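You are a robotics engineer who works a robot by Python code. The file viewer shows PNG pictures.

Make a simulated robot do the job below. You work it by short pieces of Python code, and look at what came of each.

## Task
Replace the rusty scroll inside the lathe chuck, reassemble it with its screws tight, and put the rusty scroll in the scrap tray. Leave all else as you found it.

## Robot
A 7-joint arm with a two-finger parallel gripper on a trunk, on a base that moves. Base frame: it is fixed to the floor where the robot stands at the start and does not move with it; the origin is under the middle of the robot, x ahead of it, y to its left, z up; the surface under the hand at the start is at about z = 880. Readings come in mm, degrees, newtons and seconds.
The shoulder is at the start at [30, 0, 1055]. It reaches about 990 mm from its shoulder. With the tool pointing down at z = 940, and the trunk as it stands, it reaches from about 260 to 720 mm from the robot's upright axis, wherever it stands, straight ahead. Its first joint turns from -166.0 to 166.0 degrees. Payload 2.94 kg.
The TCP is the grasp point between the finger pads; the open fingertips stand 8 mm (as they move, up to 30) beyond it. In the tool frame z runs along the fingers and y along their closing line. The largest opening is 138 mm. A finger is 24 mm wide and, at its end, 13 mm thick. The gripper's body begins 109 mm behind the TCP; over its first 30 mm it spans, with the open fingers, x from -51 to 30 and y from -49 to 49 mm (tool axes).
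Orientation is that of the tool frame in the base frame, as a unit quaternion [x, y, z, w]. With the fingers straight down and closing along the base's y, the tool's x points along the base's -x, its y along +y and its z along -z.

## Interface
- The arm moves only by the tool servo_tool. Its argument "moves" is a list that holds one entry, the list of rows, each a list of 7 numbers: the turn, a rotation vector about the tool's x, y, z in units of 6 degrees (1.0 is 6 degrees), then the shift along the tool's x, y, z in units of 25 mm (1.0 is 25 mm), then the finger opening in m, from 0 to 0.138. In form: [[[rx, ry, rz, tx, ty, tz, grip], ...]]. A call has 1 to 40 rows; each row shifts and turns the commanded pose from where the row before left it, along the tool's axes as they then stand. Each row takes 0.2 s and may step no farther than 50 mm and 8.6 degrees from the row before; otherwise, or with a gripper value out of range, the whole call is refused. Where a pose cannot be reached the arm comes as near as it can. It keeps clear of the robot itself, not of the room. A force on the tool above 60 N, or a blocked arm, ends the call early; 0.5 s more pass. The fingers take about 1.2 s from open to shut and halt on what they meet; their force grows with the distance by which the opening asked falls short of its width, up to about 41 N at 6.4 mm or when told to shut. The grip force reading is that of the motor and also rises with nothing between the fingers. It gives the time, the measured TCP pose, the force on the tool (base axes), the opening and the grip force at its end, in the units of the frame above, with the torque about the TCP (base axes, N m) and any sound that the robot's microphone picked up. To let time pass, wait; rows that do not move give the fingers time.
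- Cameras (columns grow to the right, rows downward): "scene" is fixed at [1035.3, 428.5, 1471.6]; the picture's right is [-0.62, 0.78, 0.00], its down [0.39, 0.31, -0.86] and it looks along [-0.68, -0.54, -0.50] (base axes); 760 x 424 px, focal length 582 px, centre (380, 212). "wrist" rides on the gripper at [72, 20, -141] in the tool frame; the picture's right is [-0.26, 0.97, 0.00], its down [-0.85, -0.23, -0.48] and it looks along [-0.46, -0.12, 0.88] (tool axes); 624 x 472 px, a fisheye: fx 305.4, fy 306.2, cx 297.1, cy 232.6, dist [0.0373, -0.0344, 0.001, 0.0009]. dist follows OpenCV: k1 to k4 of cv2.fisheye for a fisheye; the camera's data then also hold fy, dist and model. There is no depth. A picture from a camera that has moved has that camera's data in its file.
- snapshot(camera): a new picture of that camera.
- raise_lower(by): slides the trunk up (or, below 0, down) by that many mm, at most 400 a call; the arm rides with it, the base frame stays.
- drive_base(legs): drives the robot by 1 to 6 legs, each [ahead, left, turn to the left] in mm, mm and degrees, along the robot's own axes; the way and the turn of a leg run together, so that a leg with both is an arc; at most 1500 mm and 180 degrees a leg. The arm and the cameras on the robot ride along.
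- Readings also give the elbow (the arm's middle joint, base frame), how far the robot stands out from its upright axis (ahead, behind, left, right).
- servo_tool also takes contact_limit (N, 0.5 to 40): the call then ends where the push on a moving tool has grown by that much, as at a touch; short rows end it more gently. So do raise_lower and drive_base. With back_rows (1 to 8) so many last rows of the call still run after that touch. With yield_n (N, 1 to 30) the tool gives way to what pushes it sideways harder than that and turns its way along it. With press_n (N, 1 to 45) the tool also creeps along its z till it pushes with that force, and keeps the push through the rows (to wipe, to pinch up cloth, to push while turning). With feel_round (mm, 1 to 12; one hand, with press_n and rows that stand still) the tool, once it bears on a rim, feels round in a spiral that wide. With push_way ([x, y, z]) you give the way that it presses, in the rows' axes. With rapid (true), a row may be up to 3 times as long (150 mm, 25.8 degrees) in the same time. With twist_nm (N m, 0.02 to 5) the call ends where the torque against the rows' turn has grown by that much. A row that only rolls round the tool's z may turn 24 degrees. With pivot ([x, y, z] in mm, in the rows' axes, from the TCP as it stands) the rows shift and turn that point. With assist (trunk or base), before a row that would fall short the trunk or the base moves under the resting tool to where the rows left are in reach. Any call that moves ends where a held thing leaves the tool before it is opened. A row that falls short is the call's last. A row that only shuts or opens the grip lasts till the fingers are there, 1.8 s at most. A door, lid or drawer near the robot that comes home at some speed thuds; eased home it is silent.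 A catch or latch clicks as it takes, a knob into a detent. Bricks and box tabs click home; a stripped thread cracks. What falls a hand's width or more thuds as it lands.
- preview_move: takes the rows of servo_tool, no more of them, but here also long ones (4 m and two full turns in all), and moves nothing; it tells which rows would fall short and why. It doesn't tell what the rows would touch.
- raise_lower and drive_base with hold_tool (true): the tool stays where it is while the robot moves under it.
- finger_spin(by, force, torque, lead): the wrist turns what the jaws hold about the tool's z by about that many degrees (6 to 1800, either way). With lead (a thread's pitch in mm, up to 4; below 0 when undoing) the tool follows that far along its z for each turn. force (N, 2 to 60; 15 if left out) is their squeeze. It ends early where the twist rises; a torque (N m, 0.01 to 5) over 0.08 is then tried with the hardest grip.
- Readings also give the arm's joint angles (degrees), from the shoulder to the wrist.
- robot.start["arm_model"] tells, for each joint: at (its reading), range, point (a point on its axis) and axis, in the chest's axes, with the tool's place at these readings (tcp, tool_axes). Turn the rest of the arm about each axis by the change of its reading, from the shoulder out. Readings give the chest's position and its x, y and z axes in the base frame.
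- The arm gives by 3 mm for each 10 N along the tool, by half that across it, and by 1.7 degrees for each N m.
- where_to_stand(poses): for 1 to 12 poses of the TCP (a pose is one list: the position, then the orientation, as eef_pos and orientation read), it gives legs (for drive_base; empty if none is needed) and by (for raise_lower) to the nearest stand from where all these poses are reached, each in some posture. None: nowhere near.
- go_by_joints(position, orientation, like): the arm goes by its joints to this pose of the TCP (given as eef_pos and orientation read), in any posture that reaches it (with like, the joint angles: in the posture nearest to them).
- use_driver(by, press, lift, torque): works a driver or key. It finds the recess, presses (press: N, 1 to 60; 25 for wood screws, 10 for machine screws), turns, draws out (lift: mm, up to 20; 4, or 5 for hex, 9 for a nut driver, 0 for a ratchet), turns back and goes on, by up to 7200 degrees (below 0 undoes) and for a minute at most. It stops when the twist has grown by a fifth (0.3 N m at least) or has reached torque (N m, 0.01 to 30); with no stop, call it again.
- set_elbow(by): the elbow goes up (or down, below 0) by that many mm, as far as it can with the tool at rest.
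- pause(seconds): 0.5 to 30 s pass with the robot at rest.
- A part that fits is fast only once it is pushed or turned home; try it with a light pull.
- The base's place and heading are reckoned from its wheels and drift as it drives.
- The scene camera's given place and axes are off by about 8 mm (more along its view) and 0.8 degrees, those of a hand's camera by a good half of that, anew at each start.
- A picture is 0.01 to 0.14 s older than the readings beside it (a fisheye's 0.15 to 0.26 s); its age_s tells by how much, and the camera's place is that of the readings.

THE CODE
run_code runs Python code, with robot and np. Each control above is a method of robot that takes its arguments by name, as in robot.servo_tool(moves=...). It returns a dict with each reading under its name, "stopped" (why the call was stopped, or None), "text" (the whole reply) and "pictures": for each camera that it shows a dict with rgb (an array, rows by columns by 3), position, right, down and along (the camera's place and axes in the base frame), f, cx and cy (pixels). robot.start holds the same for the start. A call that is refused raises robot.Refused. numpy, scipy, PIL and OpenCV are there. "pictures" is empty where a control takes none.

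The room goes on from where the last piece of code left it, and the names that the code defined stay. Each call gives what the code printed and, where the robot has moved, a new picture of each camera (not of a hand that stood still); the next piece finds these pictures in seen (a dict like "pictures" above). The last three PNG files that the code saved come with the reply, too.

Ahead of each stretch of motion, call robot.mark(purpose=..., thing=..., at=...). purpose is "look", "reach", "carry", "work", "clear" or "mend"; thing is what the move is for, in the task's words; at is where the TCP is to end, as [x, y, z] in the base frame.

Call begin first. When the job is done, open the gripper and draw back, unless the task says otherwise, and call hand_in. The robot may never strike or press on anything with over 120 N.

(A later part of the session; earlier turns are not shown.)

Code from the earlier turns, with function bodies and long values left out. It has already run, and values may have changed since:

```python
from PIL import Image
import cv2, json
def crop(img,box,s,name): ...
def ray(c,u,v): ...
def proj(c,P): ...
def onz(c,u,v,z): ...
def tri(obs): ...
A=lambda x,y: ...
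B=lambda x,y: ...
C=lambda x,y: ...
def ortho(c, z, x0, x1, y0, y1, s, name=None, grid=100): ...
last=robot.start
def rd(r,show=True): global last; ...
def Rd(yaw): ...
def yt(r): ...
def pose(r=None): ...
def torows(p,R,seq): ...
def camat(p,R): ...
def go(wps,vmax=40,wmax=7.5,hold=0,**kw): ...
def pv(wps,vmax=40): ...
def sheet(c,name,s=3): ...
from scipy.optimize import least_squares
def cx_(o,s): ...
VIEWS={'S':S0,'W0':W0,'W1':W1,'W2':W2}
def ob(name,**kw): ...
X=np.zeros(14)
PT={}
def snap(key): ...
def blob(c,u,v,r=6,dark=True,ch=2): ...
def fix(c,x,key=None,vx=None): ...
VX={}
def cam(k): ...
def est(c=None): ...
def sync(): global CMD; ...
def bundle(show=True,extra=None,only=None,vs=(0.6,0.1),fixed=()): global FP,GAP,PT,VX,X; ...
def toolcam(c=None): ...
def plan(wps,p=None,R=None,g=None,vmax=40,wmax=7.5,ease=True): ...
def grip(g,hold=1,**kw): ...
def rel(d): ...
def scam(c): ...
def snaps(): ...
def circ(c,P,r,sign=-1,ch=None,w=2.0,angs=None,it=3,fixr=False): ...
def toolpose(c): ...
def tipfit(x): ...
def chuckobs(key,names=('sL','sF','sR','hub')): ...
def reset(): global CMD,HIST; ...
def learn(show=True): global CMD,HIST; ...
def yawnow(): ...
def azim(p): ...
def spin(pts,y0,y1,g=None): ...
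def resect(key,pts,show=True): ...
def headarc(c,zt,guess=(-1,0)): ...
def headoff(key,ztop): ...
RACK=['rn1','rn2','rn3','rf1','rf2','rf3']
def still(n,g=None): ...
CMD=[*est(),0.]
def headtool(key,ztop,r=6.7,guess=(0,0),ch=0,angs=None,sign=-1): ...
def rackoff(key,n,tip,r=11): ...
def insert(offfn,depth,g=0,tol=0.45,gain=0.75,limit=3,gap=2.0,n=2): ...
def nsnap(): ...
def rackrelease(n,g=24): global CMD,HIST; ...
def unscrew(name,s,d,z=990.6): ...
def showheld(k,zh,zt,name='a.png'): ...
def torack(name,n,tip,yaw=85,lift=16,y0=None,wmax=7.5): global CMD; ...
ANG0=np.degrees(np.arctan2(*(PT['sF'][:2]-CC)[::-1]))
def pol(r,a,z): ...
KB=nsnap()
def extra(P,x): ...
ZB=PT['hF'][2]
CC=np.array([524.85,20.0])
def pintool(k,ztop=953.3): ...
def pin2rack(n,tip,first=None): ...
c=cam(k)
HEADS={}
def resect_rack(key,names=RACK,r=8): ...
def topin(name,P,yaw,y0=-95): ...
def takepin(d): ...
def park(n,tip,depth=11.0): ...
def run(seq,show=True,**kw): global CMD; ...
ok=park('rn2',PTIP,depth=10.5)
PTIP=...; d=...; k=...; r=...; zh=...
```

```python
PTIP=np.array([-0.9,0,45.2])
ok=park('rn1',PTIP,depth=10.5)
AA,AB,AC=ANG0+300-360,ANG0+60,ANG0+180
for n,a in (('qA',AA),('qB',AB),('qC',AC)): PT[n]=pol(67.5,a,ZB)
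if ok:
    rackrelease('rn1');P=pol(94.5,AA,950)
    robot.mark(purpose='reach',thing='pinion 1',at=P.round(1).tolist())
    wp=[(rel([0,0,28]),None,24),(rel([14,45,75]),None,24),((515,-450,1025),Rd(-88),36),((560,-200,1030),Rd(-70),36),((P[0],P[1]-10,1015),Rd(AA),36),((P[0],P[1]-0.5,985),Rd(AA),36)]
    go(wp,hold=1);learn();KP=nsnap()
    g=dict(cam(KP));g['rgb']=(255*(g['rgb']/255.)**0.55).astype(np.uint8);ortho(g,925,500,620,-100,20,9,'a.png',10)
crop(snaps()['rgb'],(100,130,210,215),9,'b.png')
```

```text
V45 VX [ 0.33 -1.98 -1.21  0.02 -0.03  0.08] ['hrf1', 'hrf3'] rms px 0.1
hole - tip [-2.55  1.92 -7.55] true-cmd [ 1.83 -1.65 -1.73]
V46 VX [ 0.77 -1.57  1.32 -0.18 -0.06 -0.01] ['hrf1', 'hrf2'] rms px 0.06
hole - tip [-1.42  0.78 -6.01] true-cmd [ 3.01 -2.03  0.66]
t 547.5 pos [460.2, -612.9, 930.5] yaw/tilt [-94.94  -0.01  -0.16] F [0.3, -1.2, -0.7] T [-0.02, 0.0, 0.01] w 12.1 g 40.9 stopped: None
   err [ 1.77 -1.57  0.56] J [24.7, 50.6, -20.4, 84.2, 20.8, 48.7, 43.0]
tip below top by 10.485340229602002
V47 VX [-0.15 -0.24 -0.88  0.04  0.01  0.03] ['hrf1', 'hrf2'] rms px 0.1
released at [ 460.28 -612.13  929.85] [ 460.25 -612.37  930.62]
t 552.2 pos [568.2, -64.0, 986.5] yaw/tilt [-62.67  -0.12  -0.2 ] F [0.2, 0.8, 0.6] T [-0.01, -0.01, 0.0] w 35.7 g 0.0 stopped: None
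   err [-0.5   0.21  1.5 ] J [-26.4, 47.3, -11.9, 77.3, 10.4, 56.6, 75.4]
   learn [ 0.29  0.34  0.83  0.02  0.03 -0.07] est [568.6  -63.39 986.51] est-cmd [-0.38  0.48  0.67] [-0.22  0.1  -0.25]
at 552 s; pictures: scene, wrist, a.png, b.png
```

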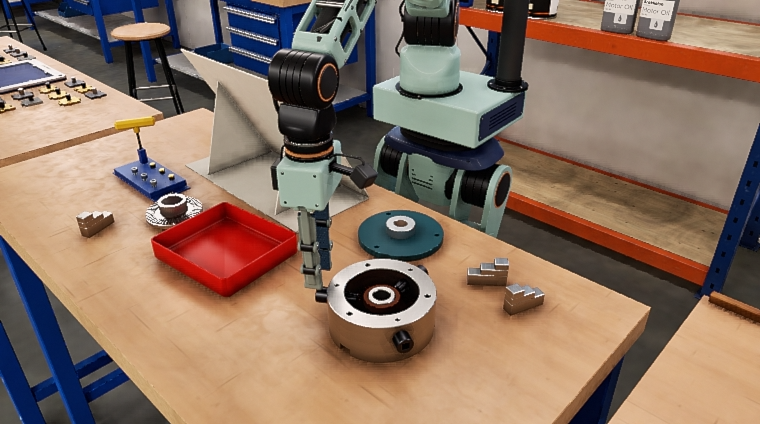

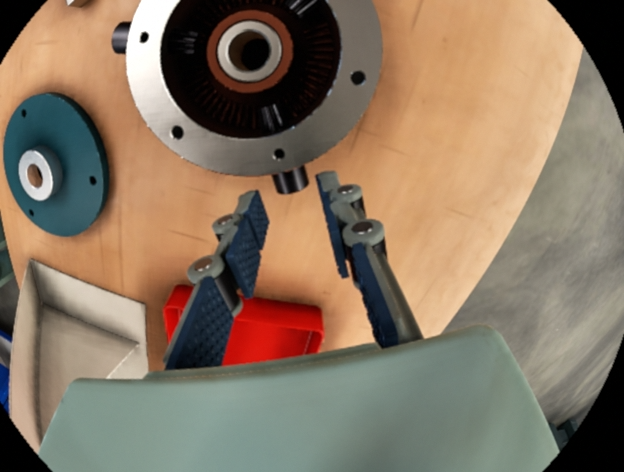

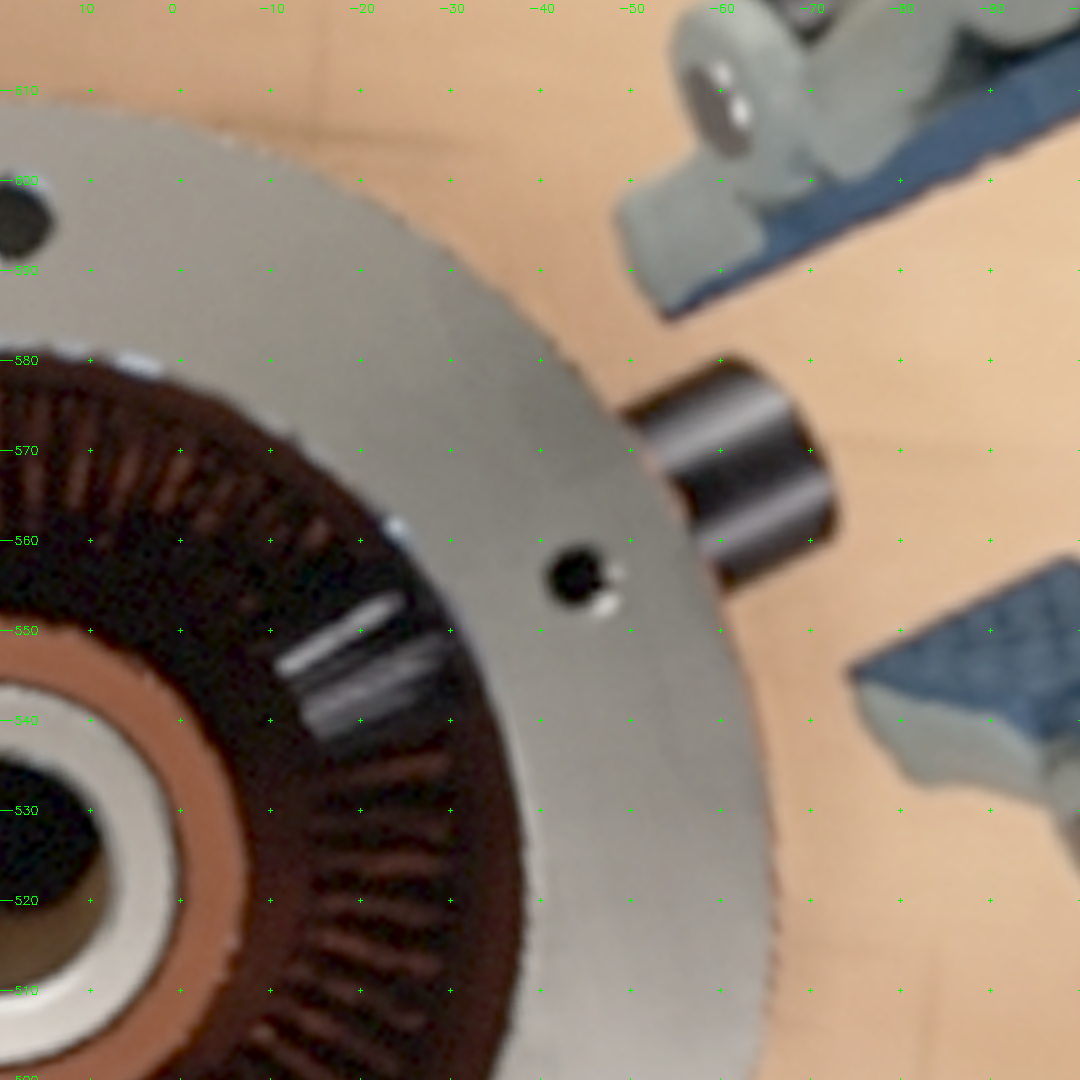

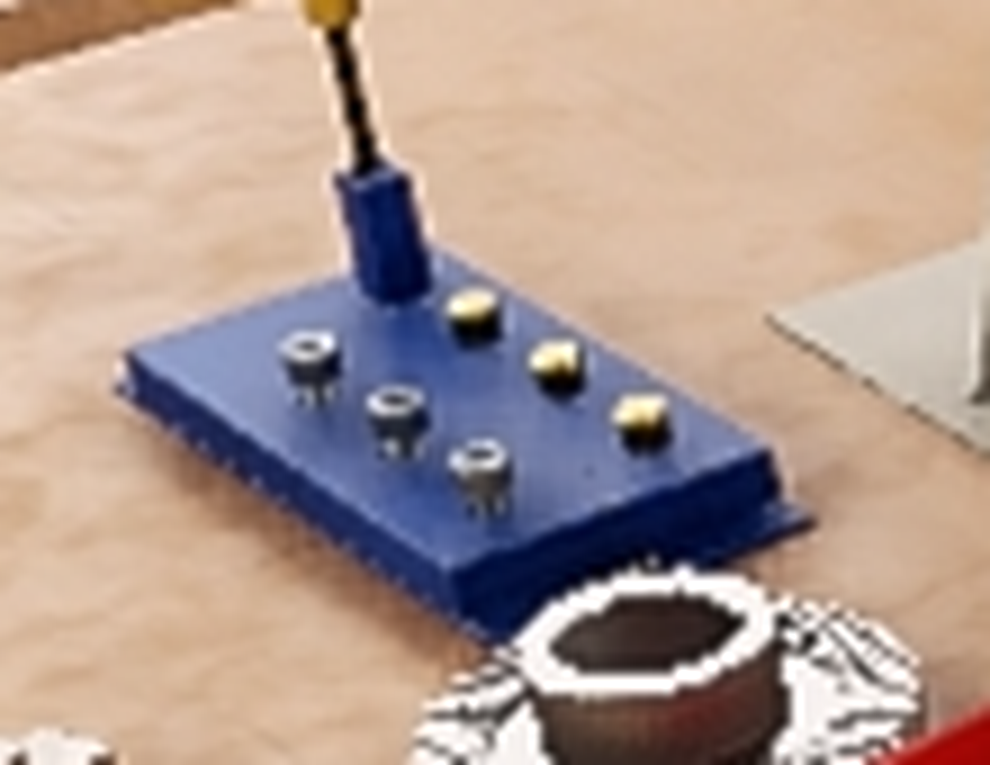

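```python
def vis(c,P,m=10):
    "is the point clear of the picture's border and of the hand?"
    u,v=proj(c,P)[0]
    if not(m<u<624-m and m<v<325): return False
    if np.hypot(u-297,v-232)>315: return False
    w=last['width'];dl=0.85*w
    if v>168 and 205-dl*0.8-(v-200)*0.35<u<365+dl*0.7+(v-200)*0.35: return False
    return True
def resect_body(key,names=('hF','hL','hR','qA','qB','qC'),post=True,show=True):
    c=cam(key);ob_=[]
    for it in range(2):
        ob_=[]
        for n in names:
            if not vis(c,PT[n]): continue
            r0=4.0 if n[0]=='h' else 3.05
            Q,rr,e=circ(c,PT[n],r0,sign=1,w=2.2 if it==0 else 1.2)
            if e<0.35 and abs(rr-r0)<0.45: ob_.append((n,PT[n],proj(c,Q)[0]))
        P=np.r_[CC,934.55]
        if post and all(vis(c,P+[20*np.cos(a),20*np.sin(a),0],4) for a in np.arange(0,6.3,0.8)):
            Q,rr,e=circ(c,P,19.85,sign=-1,w=2.5 if it==0 else 1.2,ch=2)
            if e<0.35 and abs(rr-19.85)<0.5: ob_.append(('post',P,proj(c,Q)[0]))
        if not ob_: print('no landmarks');return c
        def res(v):
            cc=fix(VIEWS[key],X,key,v)
            return np.r_[np.concatenate([(proj(cc,P)[0]-uv)/0.25 for n,P,uv in ob_]),v[:3]/0.9,v[3:]/0.15]
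        s=least_squares(res,np.zeros(6),loss='soft_l1');VX[key]=s.x;c=cam(key)
    if show: print(key,'VX',s.x,[o[0] for o in ob_],'res',(s.fun[:-6]*.25).round(1))
    return c
def radial(c,a,z,r0,r1,t,s,gam=0.55,grid=5):
    u=np.array([np.cos(np.radians(a)),np.sin(np.radians(a)),0]);v=np.array([-u[1],u[0],0])
    rr,tt=np.meshgrid(np.arange(r0,r1,1/s),np.arange(t,-t,-1/s))
    P=np.r_[CC,z]+rr.reshape(-1,1)*u+tt.reshape(-1,1)*v;uv=proj(c,P).astype(np.float32)
    im=cv2.remap((255*(c['rgb']/255.)**gam).astype(np.uint8),uv[:,0].reshape(rr.shape),uv[:,1].reshape(rr.shape),cv2.INTER_CUBIC)
    for r in np.arange(np.ceil(r0/grid)*grid,r1,grid):
        q=int(round((r-r0)*s))
        if r%10==0: cv2.putText(im,str(int(r)),(q-10,12),0,0.4,(0,255,0),1)
        for w in np.arange(-(t//grid)*grid,t,grid): cv2.drawMarker(im,(q,int(round((t-w)*s))),(255,0,0) if w==0 else (0,255,0),cv2.MARKER_CROSS,4,1)
    return im
c=resect_body(KP);print(toolpose(c)[0]-CMD[0])
S=scam(snaps())
Image.fromarray(np.vstack([radial(c,AA,925,30,115,20,12),radial(cam(KB),AB,925,30,115,20,12),radial(cam('Wd'),AB,925,30,115,20,12)])).save('a.png')
# height of the pinion axis: the end face of pinion B in the scene picture
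im=Image.fromarray((255*(S['rgb']/255.)**0.55).astype(np.uint8)).crop((385,322,425,362)).resize((800,800),Image.LANCZOS);a=np.array(im)
u=pol(1,AB,0)-np.r_[CC,0];v=np.array([-u[1],u[0],0])
for r_,z_,col in ((99,925.5,(0,255,0)),(79.3,925.5,(255,0,0))):
    for t in np.radians(np.arange(0,360,15)):
        uv=proj(S,pol(r_,AB,z_)+11*np.cos(t)*v+[0,0,11*np.sin(t)])[0];cv2.circle(a,(int((uv[0]+.5-385)*20),int((uv[1]+.5-322)*20)),2,col,-1)
Image.fromarray(a).save('b.png')
im=Image.fromarray((255*(S['rgb']/255.)**0.55).astype(np.uint8)).crop((300,275,340,315)).resize((800,800),Image.LANCZOS);a=np.array(im)
u=pol(1,AA,0)-np.r_[CC,0];v=np.array([-u[1],u[0],0])
for r_,z_,col in ((99,925.5,(0,255,0)),):
    for t in np.radians(np.arange(0,360,15)):
        uv=proj(S,pol(r_,AA,z_)+11*np.cos(t)*v+[0,0,11*np.sin(t)])[0];cv2.circle(a,(int((uv[0]+.5-300)*20),int((uv[1]+.5-275)*20)),2,col,-1)
Image.fromarray(a).save('c.png')
```

```text
V48 VX [ 0.14 -0.58 -0.21 -0.06 -0.04 -0.15] ['hF', 'hR', 'qA', 'qC', 'post'] res [-0.   0.1  0.   0.1 -0.   0.   0.2 -0.1 -0.1 -0.2]
[0.04 0.34 0.54]
at 552 s; pictures: a.png, b.png, c.png
```

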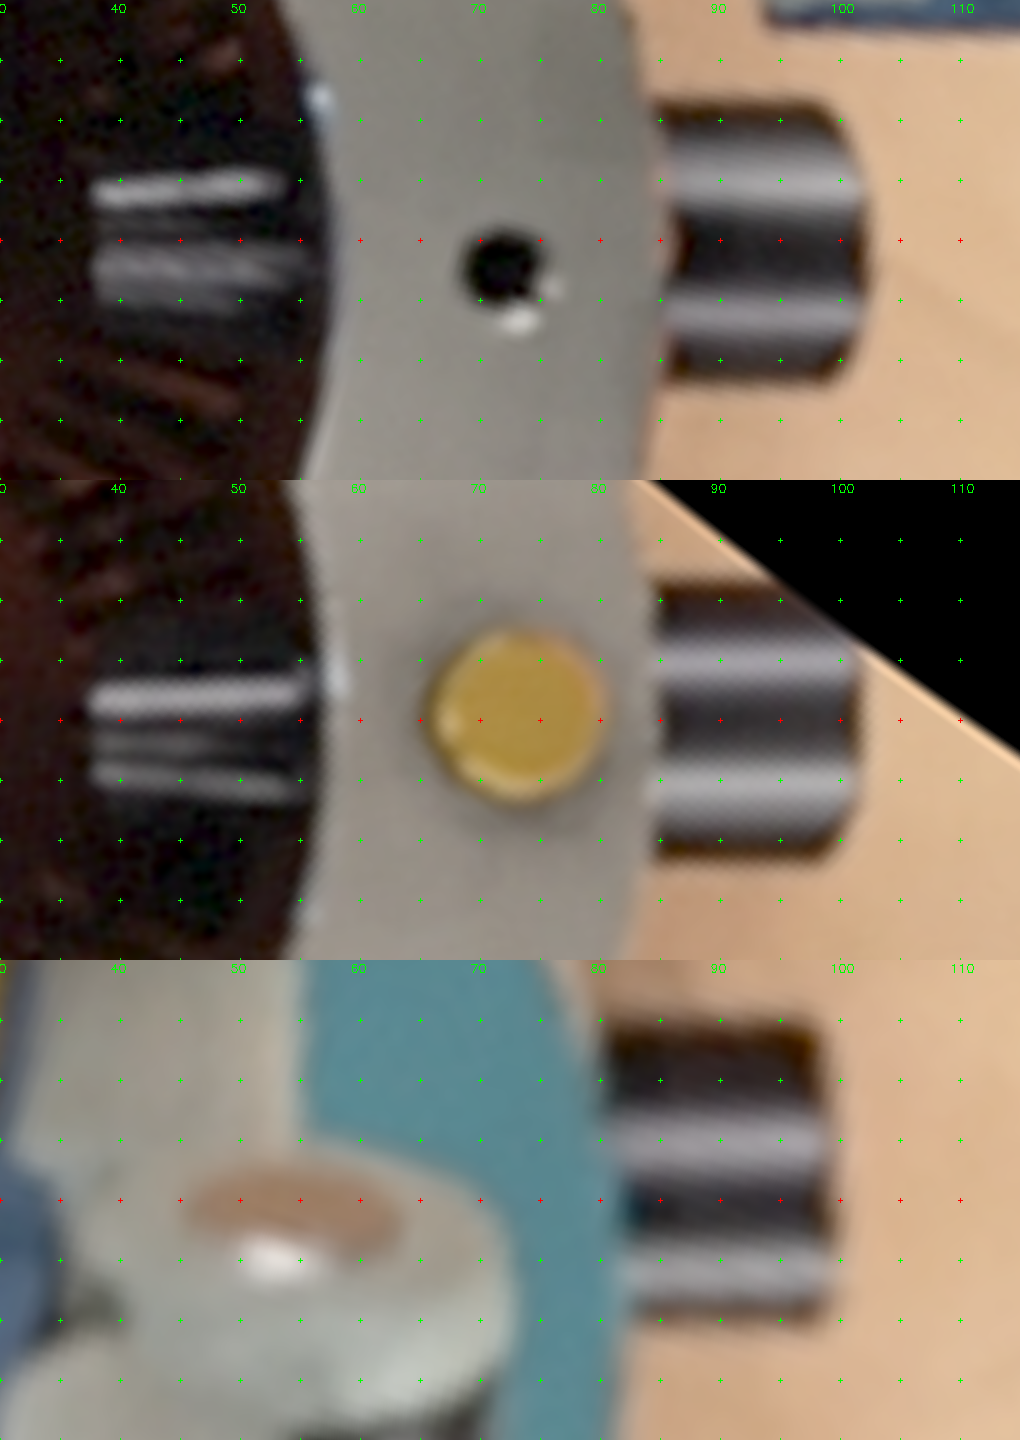

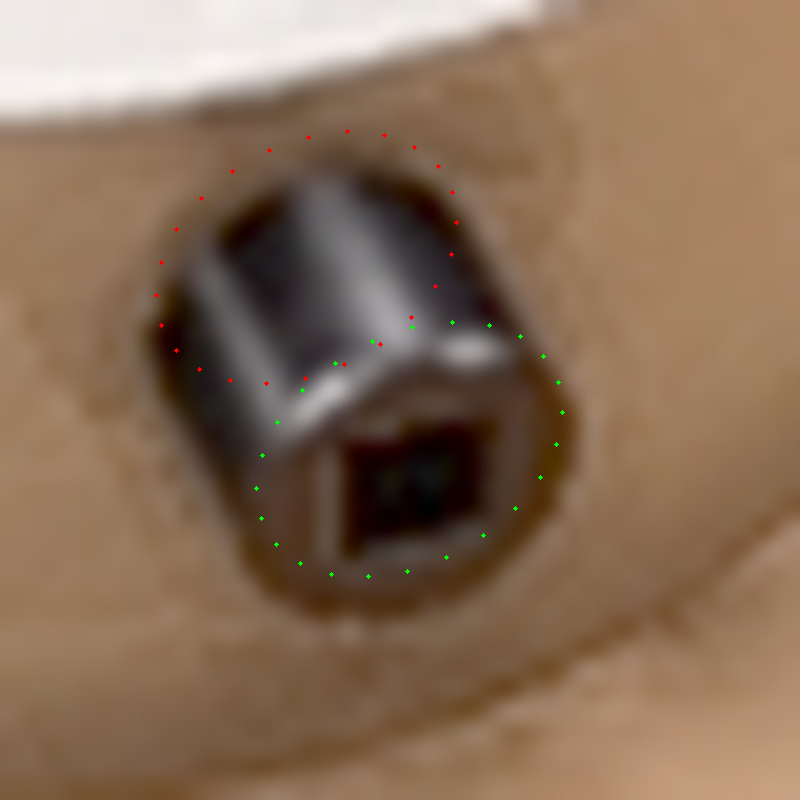

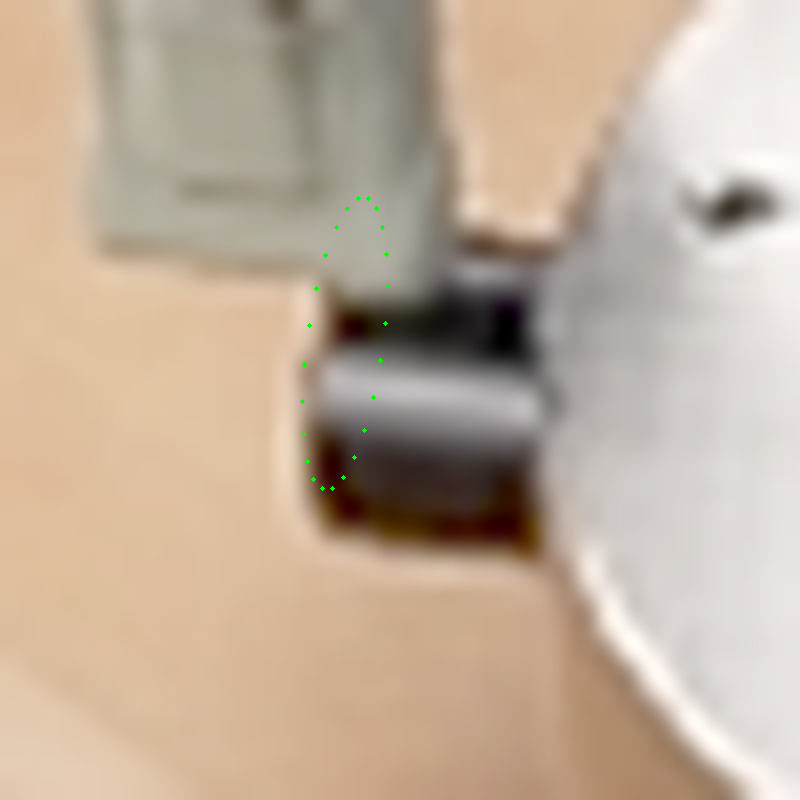

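```python
ZP=922.
def bodyfix(show=False):
    k=nsnap();c=resect_body(k,show=show);q,Q=toolpose(c);return k,q,Q
def ra(q,a):
    u=np.array([np.cos(np.radians(a)),np.sin(np.radians(a))]);d=q[:2]-CC
    return np.array([d@u,d@np.array([-u[1],u[0]]),q[2]])
q,Q=toolpose(cam(KP));off=q-CMD[0]
go([(pol(94.5,AA,947)-0.6*off,Rd(AA),36)],vmax=14,hold=1);k,q,Q=bodyfix(True);print('r,t,z',ra(q,AA))
if abs(ra(q,AA)[1])>1.0: 
    d=pol(94.5,AA,q[2])-q;go([(rel(0.7*d),None,36)])
grip(0);KA0,qA0,QA0=bodyfix(True);print('r,t,z',ra(qA0,AA));SA0=snaps()
robot.mark(purpose='work',thing='pinion 1',at=pol(145,AA,947).round(1).tolist())
uA=pol(1,AA,0)-np.r_[CC,0]
r=go([(rel(22*uA),None,0)],vmax=3,contact_limit=12,hold=1);k,q,Q=bodyfix(True);print('r,t,z',ra(q,AA))
Image.fromarray(np.vstack([radial(cam(KA0),AA,ZP,30,135,20,10),radial(cam(k),AA,ZP,30,135,20,10)])).save('a.png');crop(snaps()['rgb'],(280,250,370,330),10,'b.png')
```

```text
t 553.4 pos [566.1, -63.1, 945.2] yaw/tilt [-62.67  -0.06  -0.1 ] F [0.5, -1.3, 0.4] T [0.0, -0.06, -0.01] w 35.7 g 0.2 stopped: None
   err [-2.57  0.82 -1.47] J [-26.2, 50.6, -11.3, 78.4, 11.0, 52.1, 75.0]
V49 VX [ 0.98  0.94  2.56  0.08 -0.05 -0.05] ['hF', 'hR', 'post'] res [ 0.1  0.1  0.   0.  -0.1 -0.2]
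r,t,z [ 93.24  -0.79 946.79]
t 554.4 pos [566.0, -63.1, 944.9] yaw/tilt [-62.16  -0.1    0.06] F [0.1, 0.3, 0.5] T [-0.04, 0.0, -0.01] w 24.3 g 40.7 stopped: None
   err [-2.67  0.82 -1.77] J [-26.2, 50.6, -11.2, 78.5, 10.9, 52.0, 74.6]
V50 VX [ 0.07  1.08  0.19  0.09 -0.01 -0.02] ['hF', 'hR', 'post'] res [ 0.   0.1  0.1 -0.  -0.1 -0.1]
r,t,z [ 93.13  -0.76 945.89]
t 556.6 pos [577.8, -81.9, 945.3] yaw/tilt [-62.16  -0.06  -0.1 ] F [0.3, -0.2, 0.7] T [-0.03, -0.01, -0.03] w 24.3 g 40.7 stopped: None
   err [-1.08  1.5  -1.37] J [-24.0, 51.2, -11.2, 77.3, 10.9, 52.7, 72.6]
V51 VX [ 0.63  0.78  0.44  0.05 -0.07 -0.03] ['hF', 'hR', 'qA'] res [ 0.  -0.1  0.  -0.1 -0.   0.2]
r,t,z [115.38  -0.09 946.64]
at 557 s; pictures: scene, wrist, a.png, b.png
```

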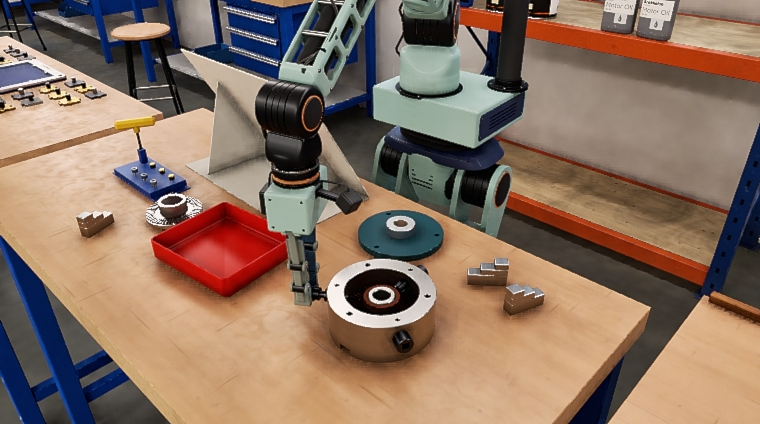

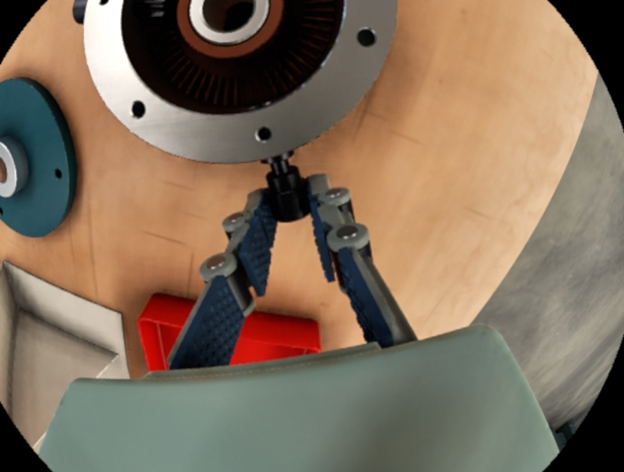

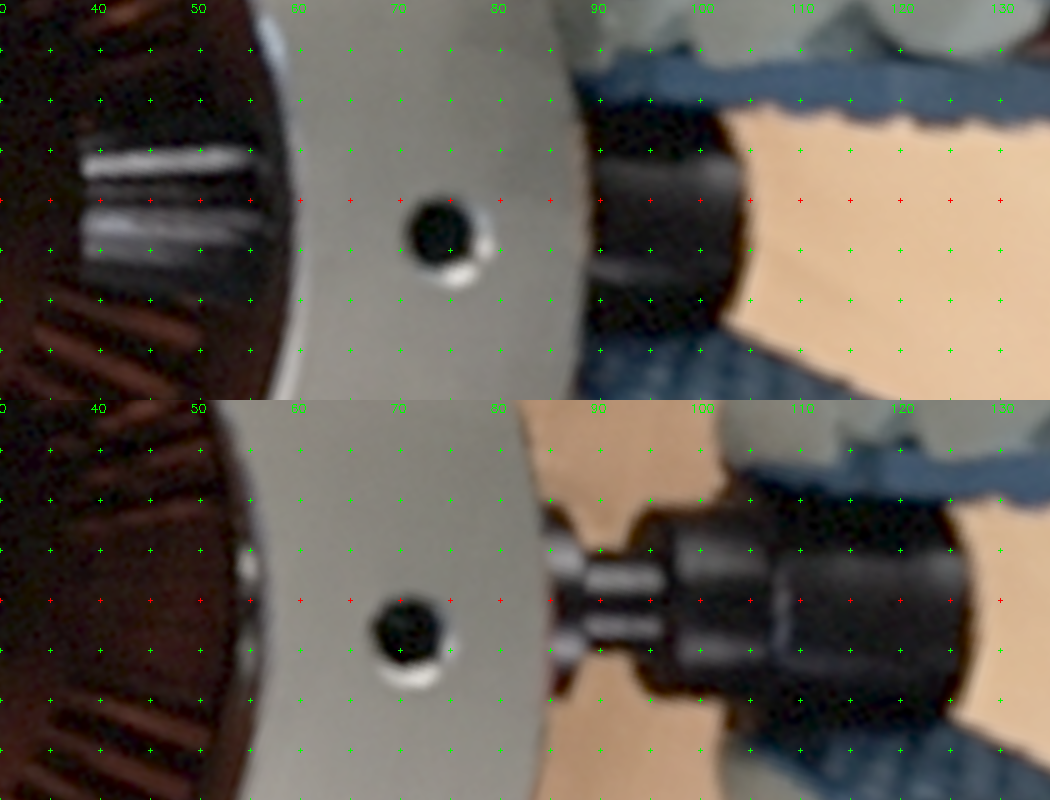

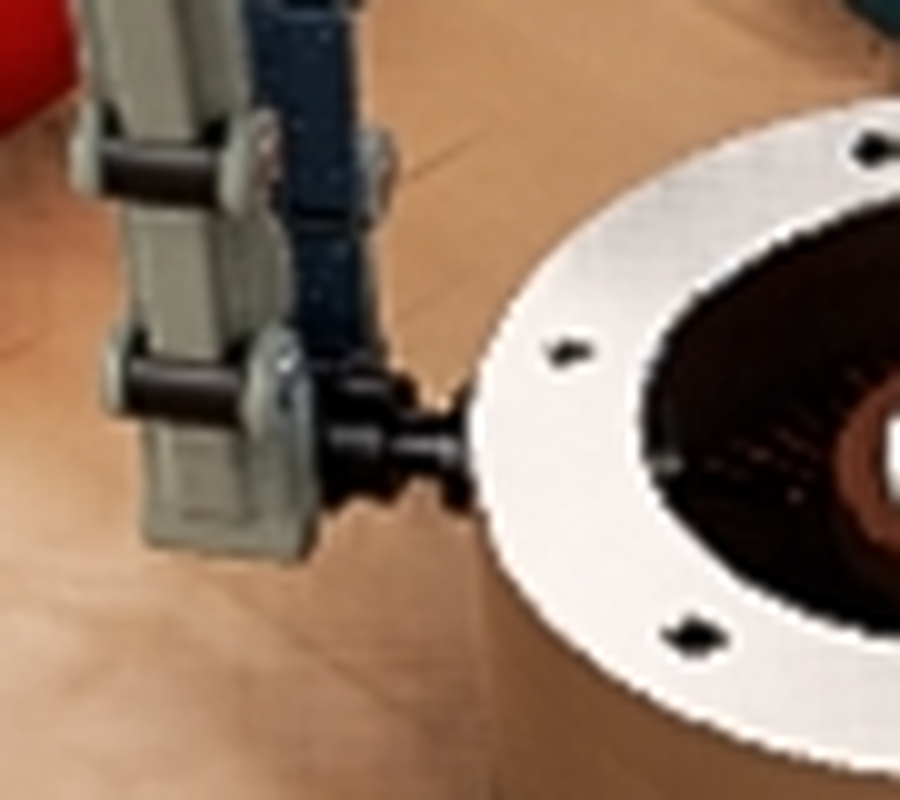

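```python
go([(rel(-2.5*uA),None,0)],vmax=2,hold=1);k,q,Q=bodyfix();print('r,t,z',ra(q,AA))
robot.mark(purpose='clear',thing='pinion 1',at=rel([0,0,45]).round(1).tolist())
grip(33,hold=2);k2,q,Q=bodyfix();print('r,t,z',ra(q,AA))
Image.fromarray(np.vstack([radial(cam(k),AA,ZP,30,135,20,10),radial(cam(k2),AA,ZP,30,135,20,10)])).save('a.png');crop(snaps()['rgb'],(280,250,370,330),10,'b.png')
```

```text
t 557.5 pos [576.6, -80.5, 946.0] yaw/tilt [-62.16  -0.06  -0.1 ] F [-0.1, -0.7, -0.1] T [-0.03, -0.02, -0.01] w 24.3 g 40.6 stopped: None
   err [-1.12  0.69 -0.67] J [-24.2, 51.1, -11.2, 77.3, 10.9, 52.6, 72.7]
r,t,z [114.06  -0.08 946.43]
t 558.5 pos [576.7, -80.6, 946.1] yaw/tilt [-62.16  -0.06  -0.1 ] F [-0.8, 0.4, -0.1] T [-0.01, 0.02, -0.01] w 32.2 g 0.1 stopped: None
   err [-1.02  0.59 -0.57] J [-24.2, 51.2, -11.2, 77.3, 10.9, 52.7, 72.7]
r,t,z [113.77  -0.01 946.74]
at 559 s; pictures: scene, wrist, a.png, b.png
```

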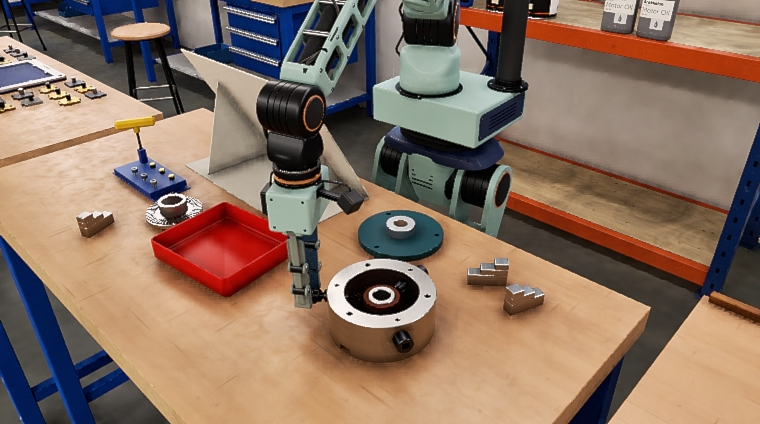

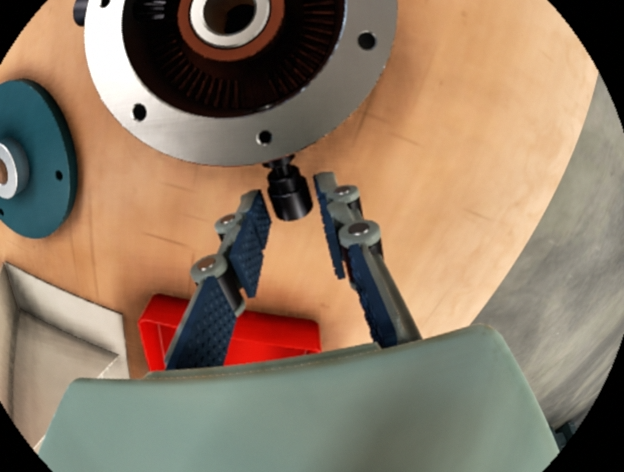

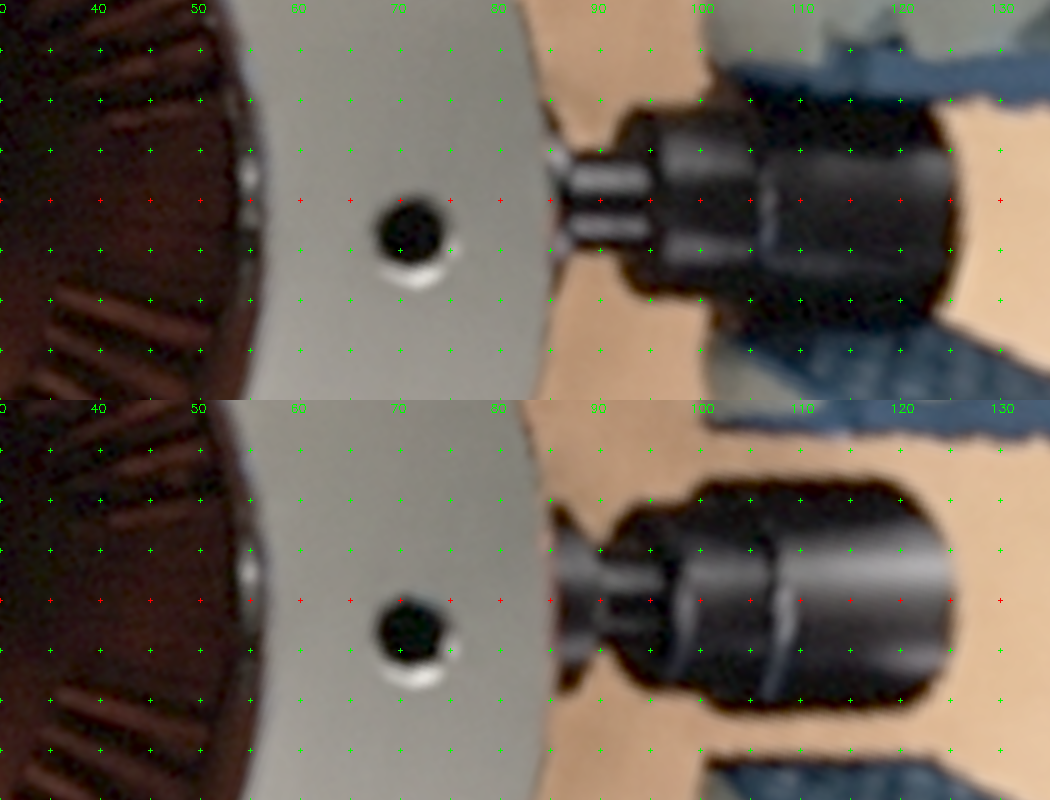

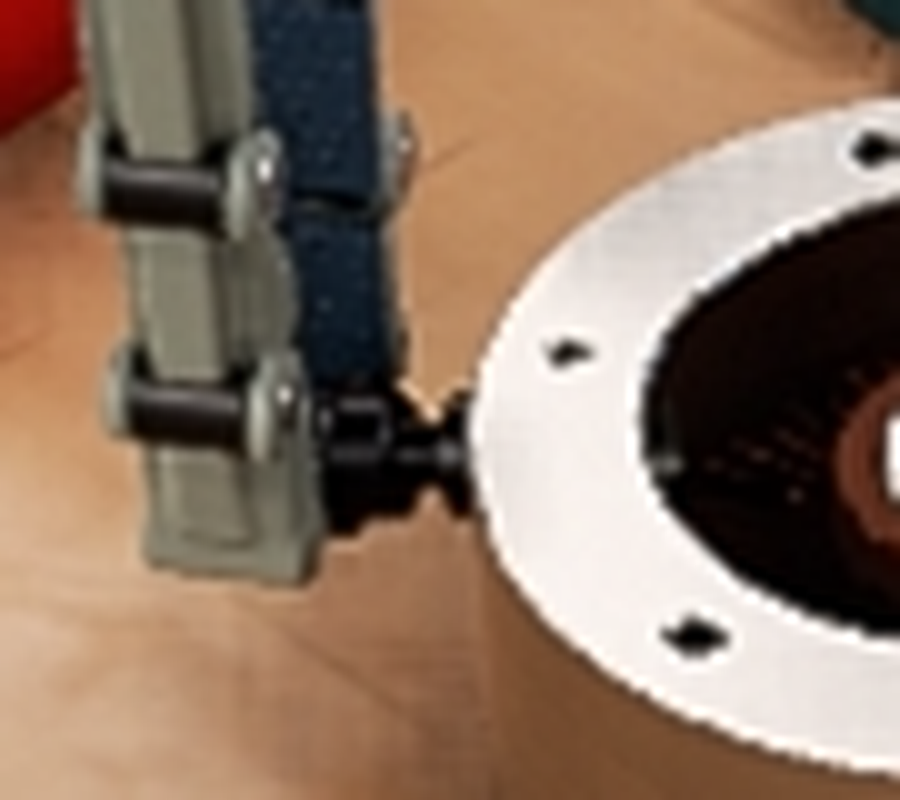

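```python
rd(robot.pause(seconds=2));k3,q,Q=bodyfix()
Image.fromarray(np.vstack([radial(cam(k2),AA,ZP,60,135,20,14),radial(cam(k3),AA,ZP,60,135,20,14)])).save('a.png');crop(snaps()['rgb'],(280,250,370,330),10,'b.png')
```

```text
t 560.5 pos [576.7, -80.6, 946.0] yaw/tilt [-62.16  -0.06  -0.1 ] F [0.2, 0.3, 0.1] T [0.01, -0.02, -0.03] w 32.2 g 0.1 stopped: None
at 561 s; pictures: scene, wrist, a.png, b.png
```

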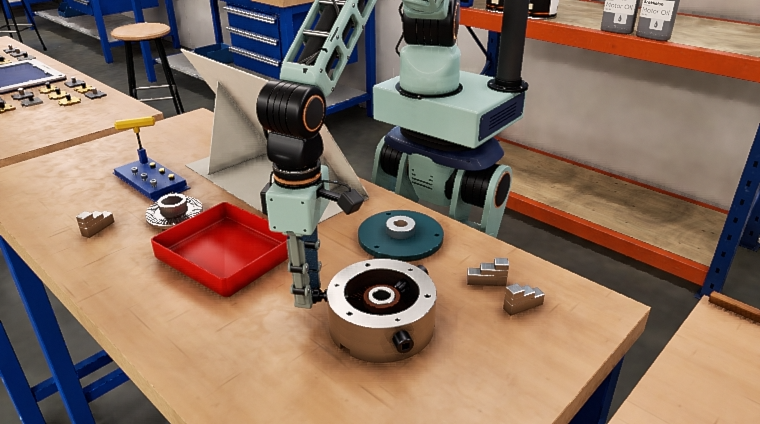

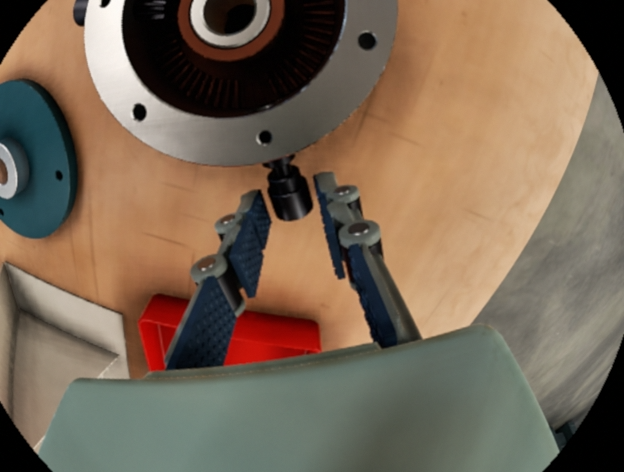

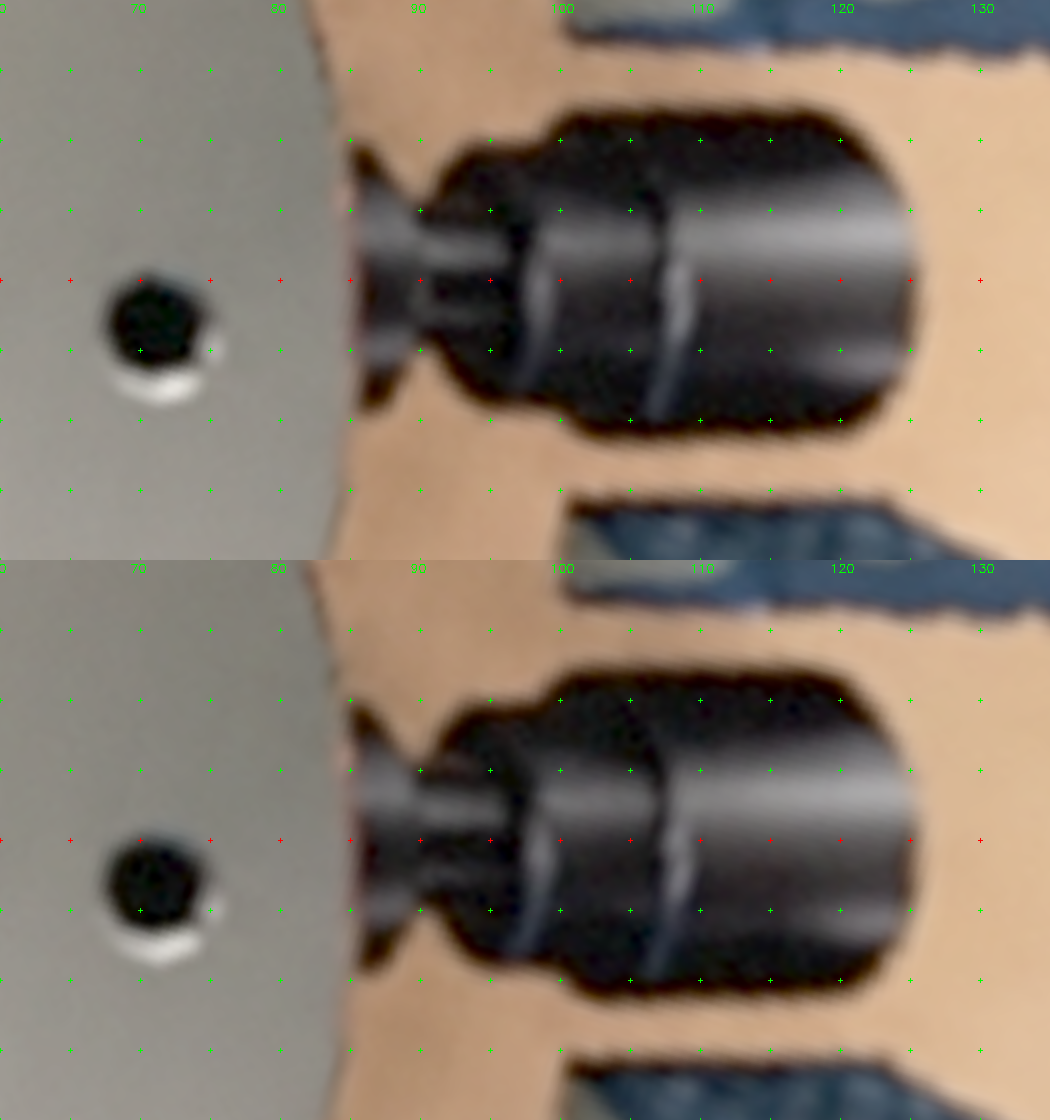

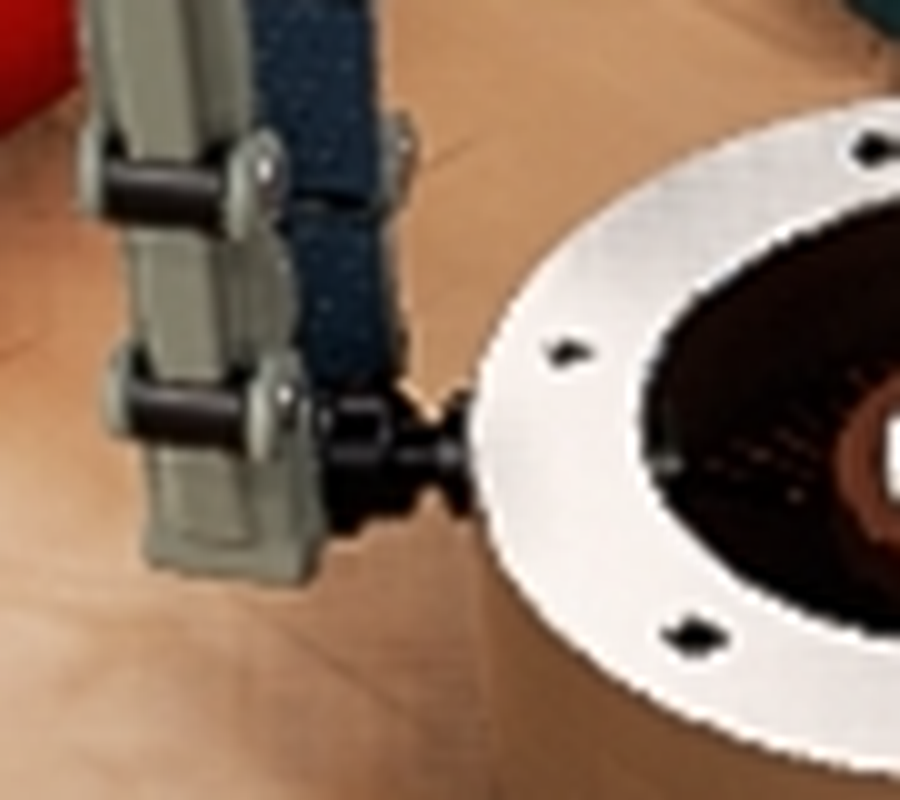

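```python
def topinion(name,a,yaw,r=94.5):
    P=pol(r,a,947);robot.mark(purpose='reach',thing=name,at=P.round(1).tolist())
    y0=yawnow();up=rel([0,0,42]);up[2]=max(up[2],990)
    mid=(up+P)/2;mid[2]=1000
    go([(up,None,36),(mid,Rd((y0+yaw)/2),36),((P[0],P[1],992),Rd(yaw),36),((P[0],P[1],975),Rd(yaw),36)],hold=1);learn()
    k,q,Q=bodyfix(True);print('r,t,z',ra(q,a));return k,q,Q
c0=CMD;print(robot.preview_move(moves=[torows(CMD[0],CMD[1],[(pol(100,AB,1000),Rd(AB),36),(pol(94.5,AB,947),Rd(AB),36),(pol(117,AB,947),Rd(AB),36)])])['text'])
k,q,Q=topinion('pinion 2',AB,AB)
Image.fromarray(radial(cam(k),AB,ZP,30,135,20,10)).save('a.png');crop(snaps()['rgb'],(280,250,370,330),10,'b.png')
```

```text
every row is in reach
t 564.7 pos [572.9, 100.5, 972.1] yaw/tilt [57.49 -0.15 -0.21] F [0.3, 0.1, -0.3] T [-0.02, -0.01, 0.0] w 35.7 g 0.1 stopped: None
   err [-2.52  0.67 -2.9 ] J [-26.9, 62.5, 13.1, 50.0, -12.5, 68.8, -19.8]
   learn [-0.83  0.18 -1.42 -0.11  0.04  0.04] est [573.55 100.21 972.46] est-cmd [-1.05  0.2  -1.12] [-0.08  0.09 -0.17]
V55 VX [-0.    0.3   3.53 -0.    0.01 -0.04] ['hF', 'hL', 'qA', 'qB', 'post'] res [ 0.1  0.   0.   0.1 -0.  -0.  -0.   0.  -0.1 -0.2]
r,t,z [ 94.21   1.26 976.37]
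at 565 s; pictures: scene, wrist, a.png, b.png
```

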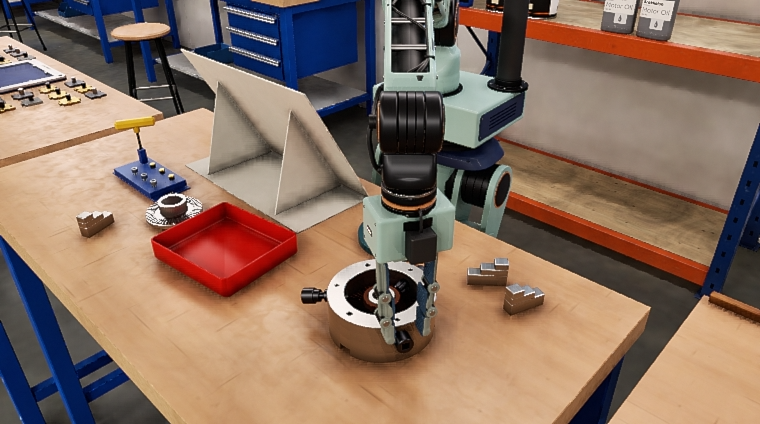

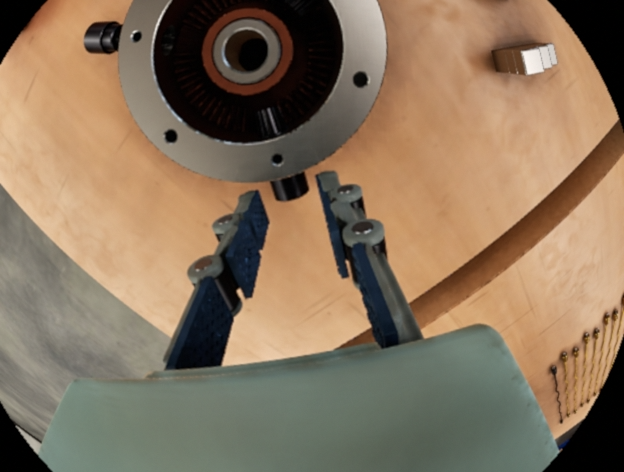

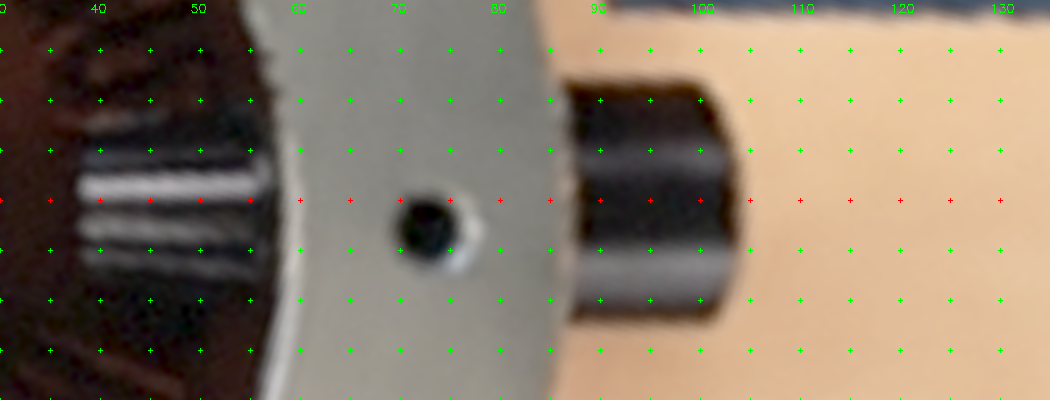

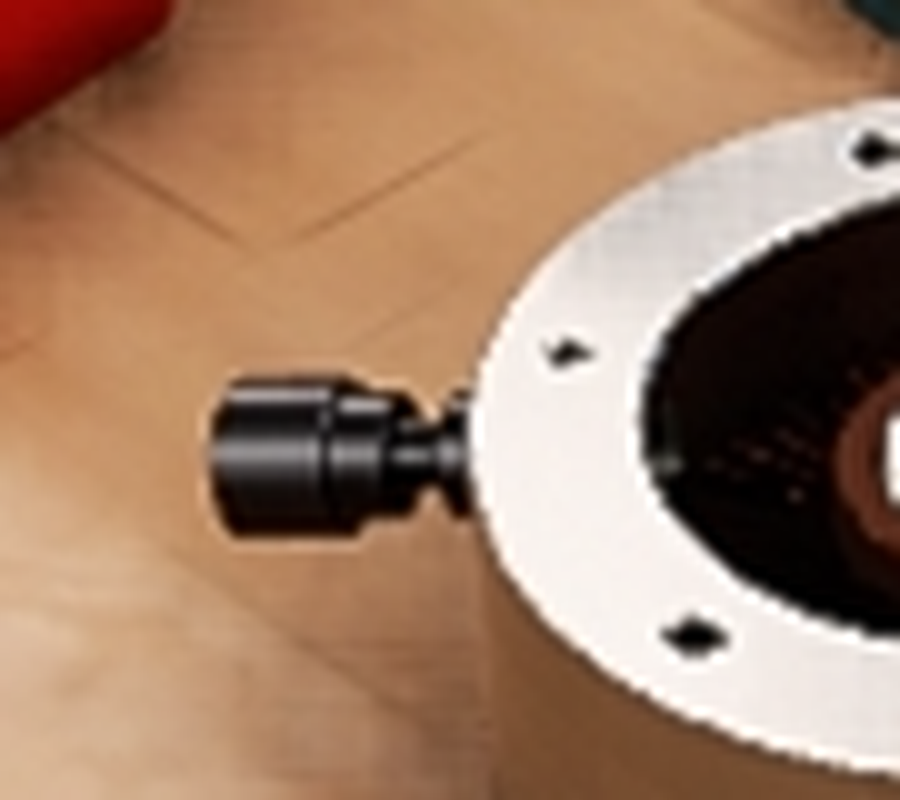

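```python
SEAT={}
def pullpinion(name,a,yaw,q,names=None):
    u=pol(1,a,0)-np.r_[CC,0];d=pol(94.5,a,0)-q
    go([(np.r_[CMD[0][:2]+0.7*d[:2],947],Rd(yaw),36)],vmax=12,hold=2);k,q,Q=bodyfix(True);print('r,t,z',ra(q,a))
    if abs(ra(q,a)[1])>1.1 or ra(q,a)[0]<92.8:
        d=pol(94.5,a,q[2])-q;go([(rel(0.7*d),None,36)],hold=1)
    grip(0);k0,q0,Q0=bodyfix(True);r0=ra(q0,a);print('seat r,t,z',r0);SEAT[name]=(k0,r0)
    robot.mark(purpose='work',thing=name,at=pol(114,a,947).round(1).tolist())
    r=go([(rel(19*u),None,0)],vmax=3,contact_limit=12,hold=2);k,q,Q=bodyfix(True);r1=ra(q,a);print('r,t,z',r1,'pulled',r1[0]-r0[0])
    Image.fromarray(np.vstack([radial(cam(k0),a,ZP,30,135,20,10),radial(cam(k),a,ZP,30,135,20,10)])).save('a.png')
    return r1[0]-r0[0]
pl=pullpinion('pinion 2',AB,AB,q)
```

```text
t 566.0 pos [575.6, 99.5, 947.5] yaw/tilt [57.49 -0.1  -0.06] F [-0.2, 0.2, 0.0] T [-0.01, 0.02, 0.04] w 35.7 g 0.1 stopped: None
   err [ 0.15 -0.2   0.5 ] J [-26.8, 64.7, 12.8, 49.8, -12.6, 66.7, -19.8]
V56 VX [ 0.83  1.72  1.    0.06 -0.03 -0.02] ['hF', 'hL', 'qA', 'post'] res [ 0.1  0.   0.1  0.1  0.  -0.  -0.2 -0.1]
r,t,z [ 95.38  -0.66 948.22]
t 567.0 pos [576.4, 100.4, 946.8] yaw/tilt [57.49 -0.1  -0.06] F [-0.1, 0.0, 0.2] T [-0.03, 0.01, 0.02] w 24.3 g 40.8 stopped: None
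   err [ 0.95  0.7  -0.2 ] J [-26.9, 64.7, 12.8, 49.8, -12.7, 66.7, -19.7]
V57 VX [ 0.37  0.81  1.12  0.01 -0.01 -0.04] ['hF', 'hL', 'qA', 'post'] res [ 0.1  0.1  0.   0.2 -0.  -0.  -0.1 -0.2]
seat r,t,z [ 95.56  -0.1  948.4 ]
t 569.2 pos [586.3, 117.1, 946.4] yaw/tilt [57.49 -0.1  -0.06] F [0.3, 0.5, 0.4] T [-0.02, 0.02, -0.03] w 24.3 g 40.2 stopped: None
   err [ 0.68  1.35 -0.6 ] J [-28.6, 69.5, 12.8, 40.0, -12.6, 71.5, -20.0]
V58 VX [ 0.42  1.11  1.18  0.04 -0.05 -0.01] ['hF', 'qB'] res [-0.1 -0.   0.1  0.1]
r,t,z [115.13  -0.48 948.41] pulled 19.57597698901526
at 569 s; pictures: scene, wrist, a.png
```

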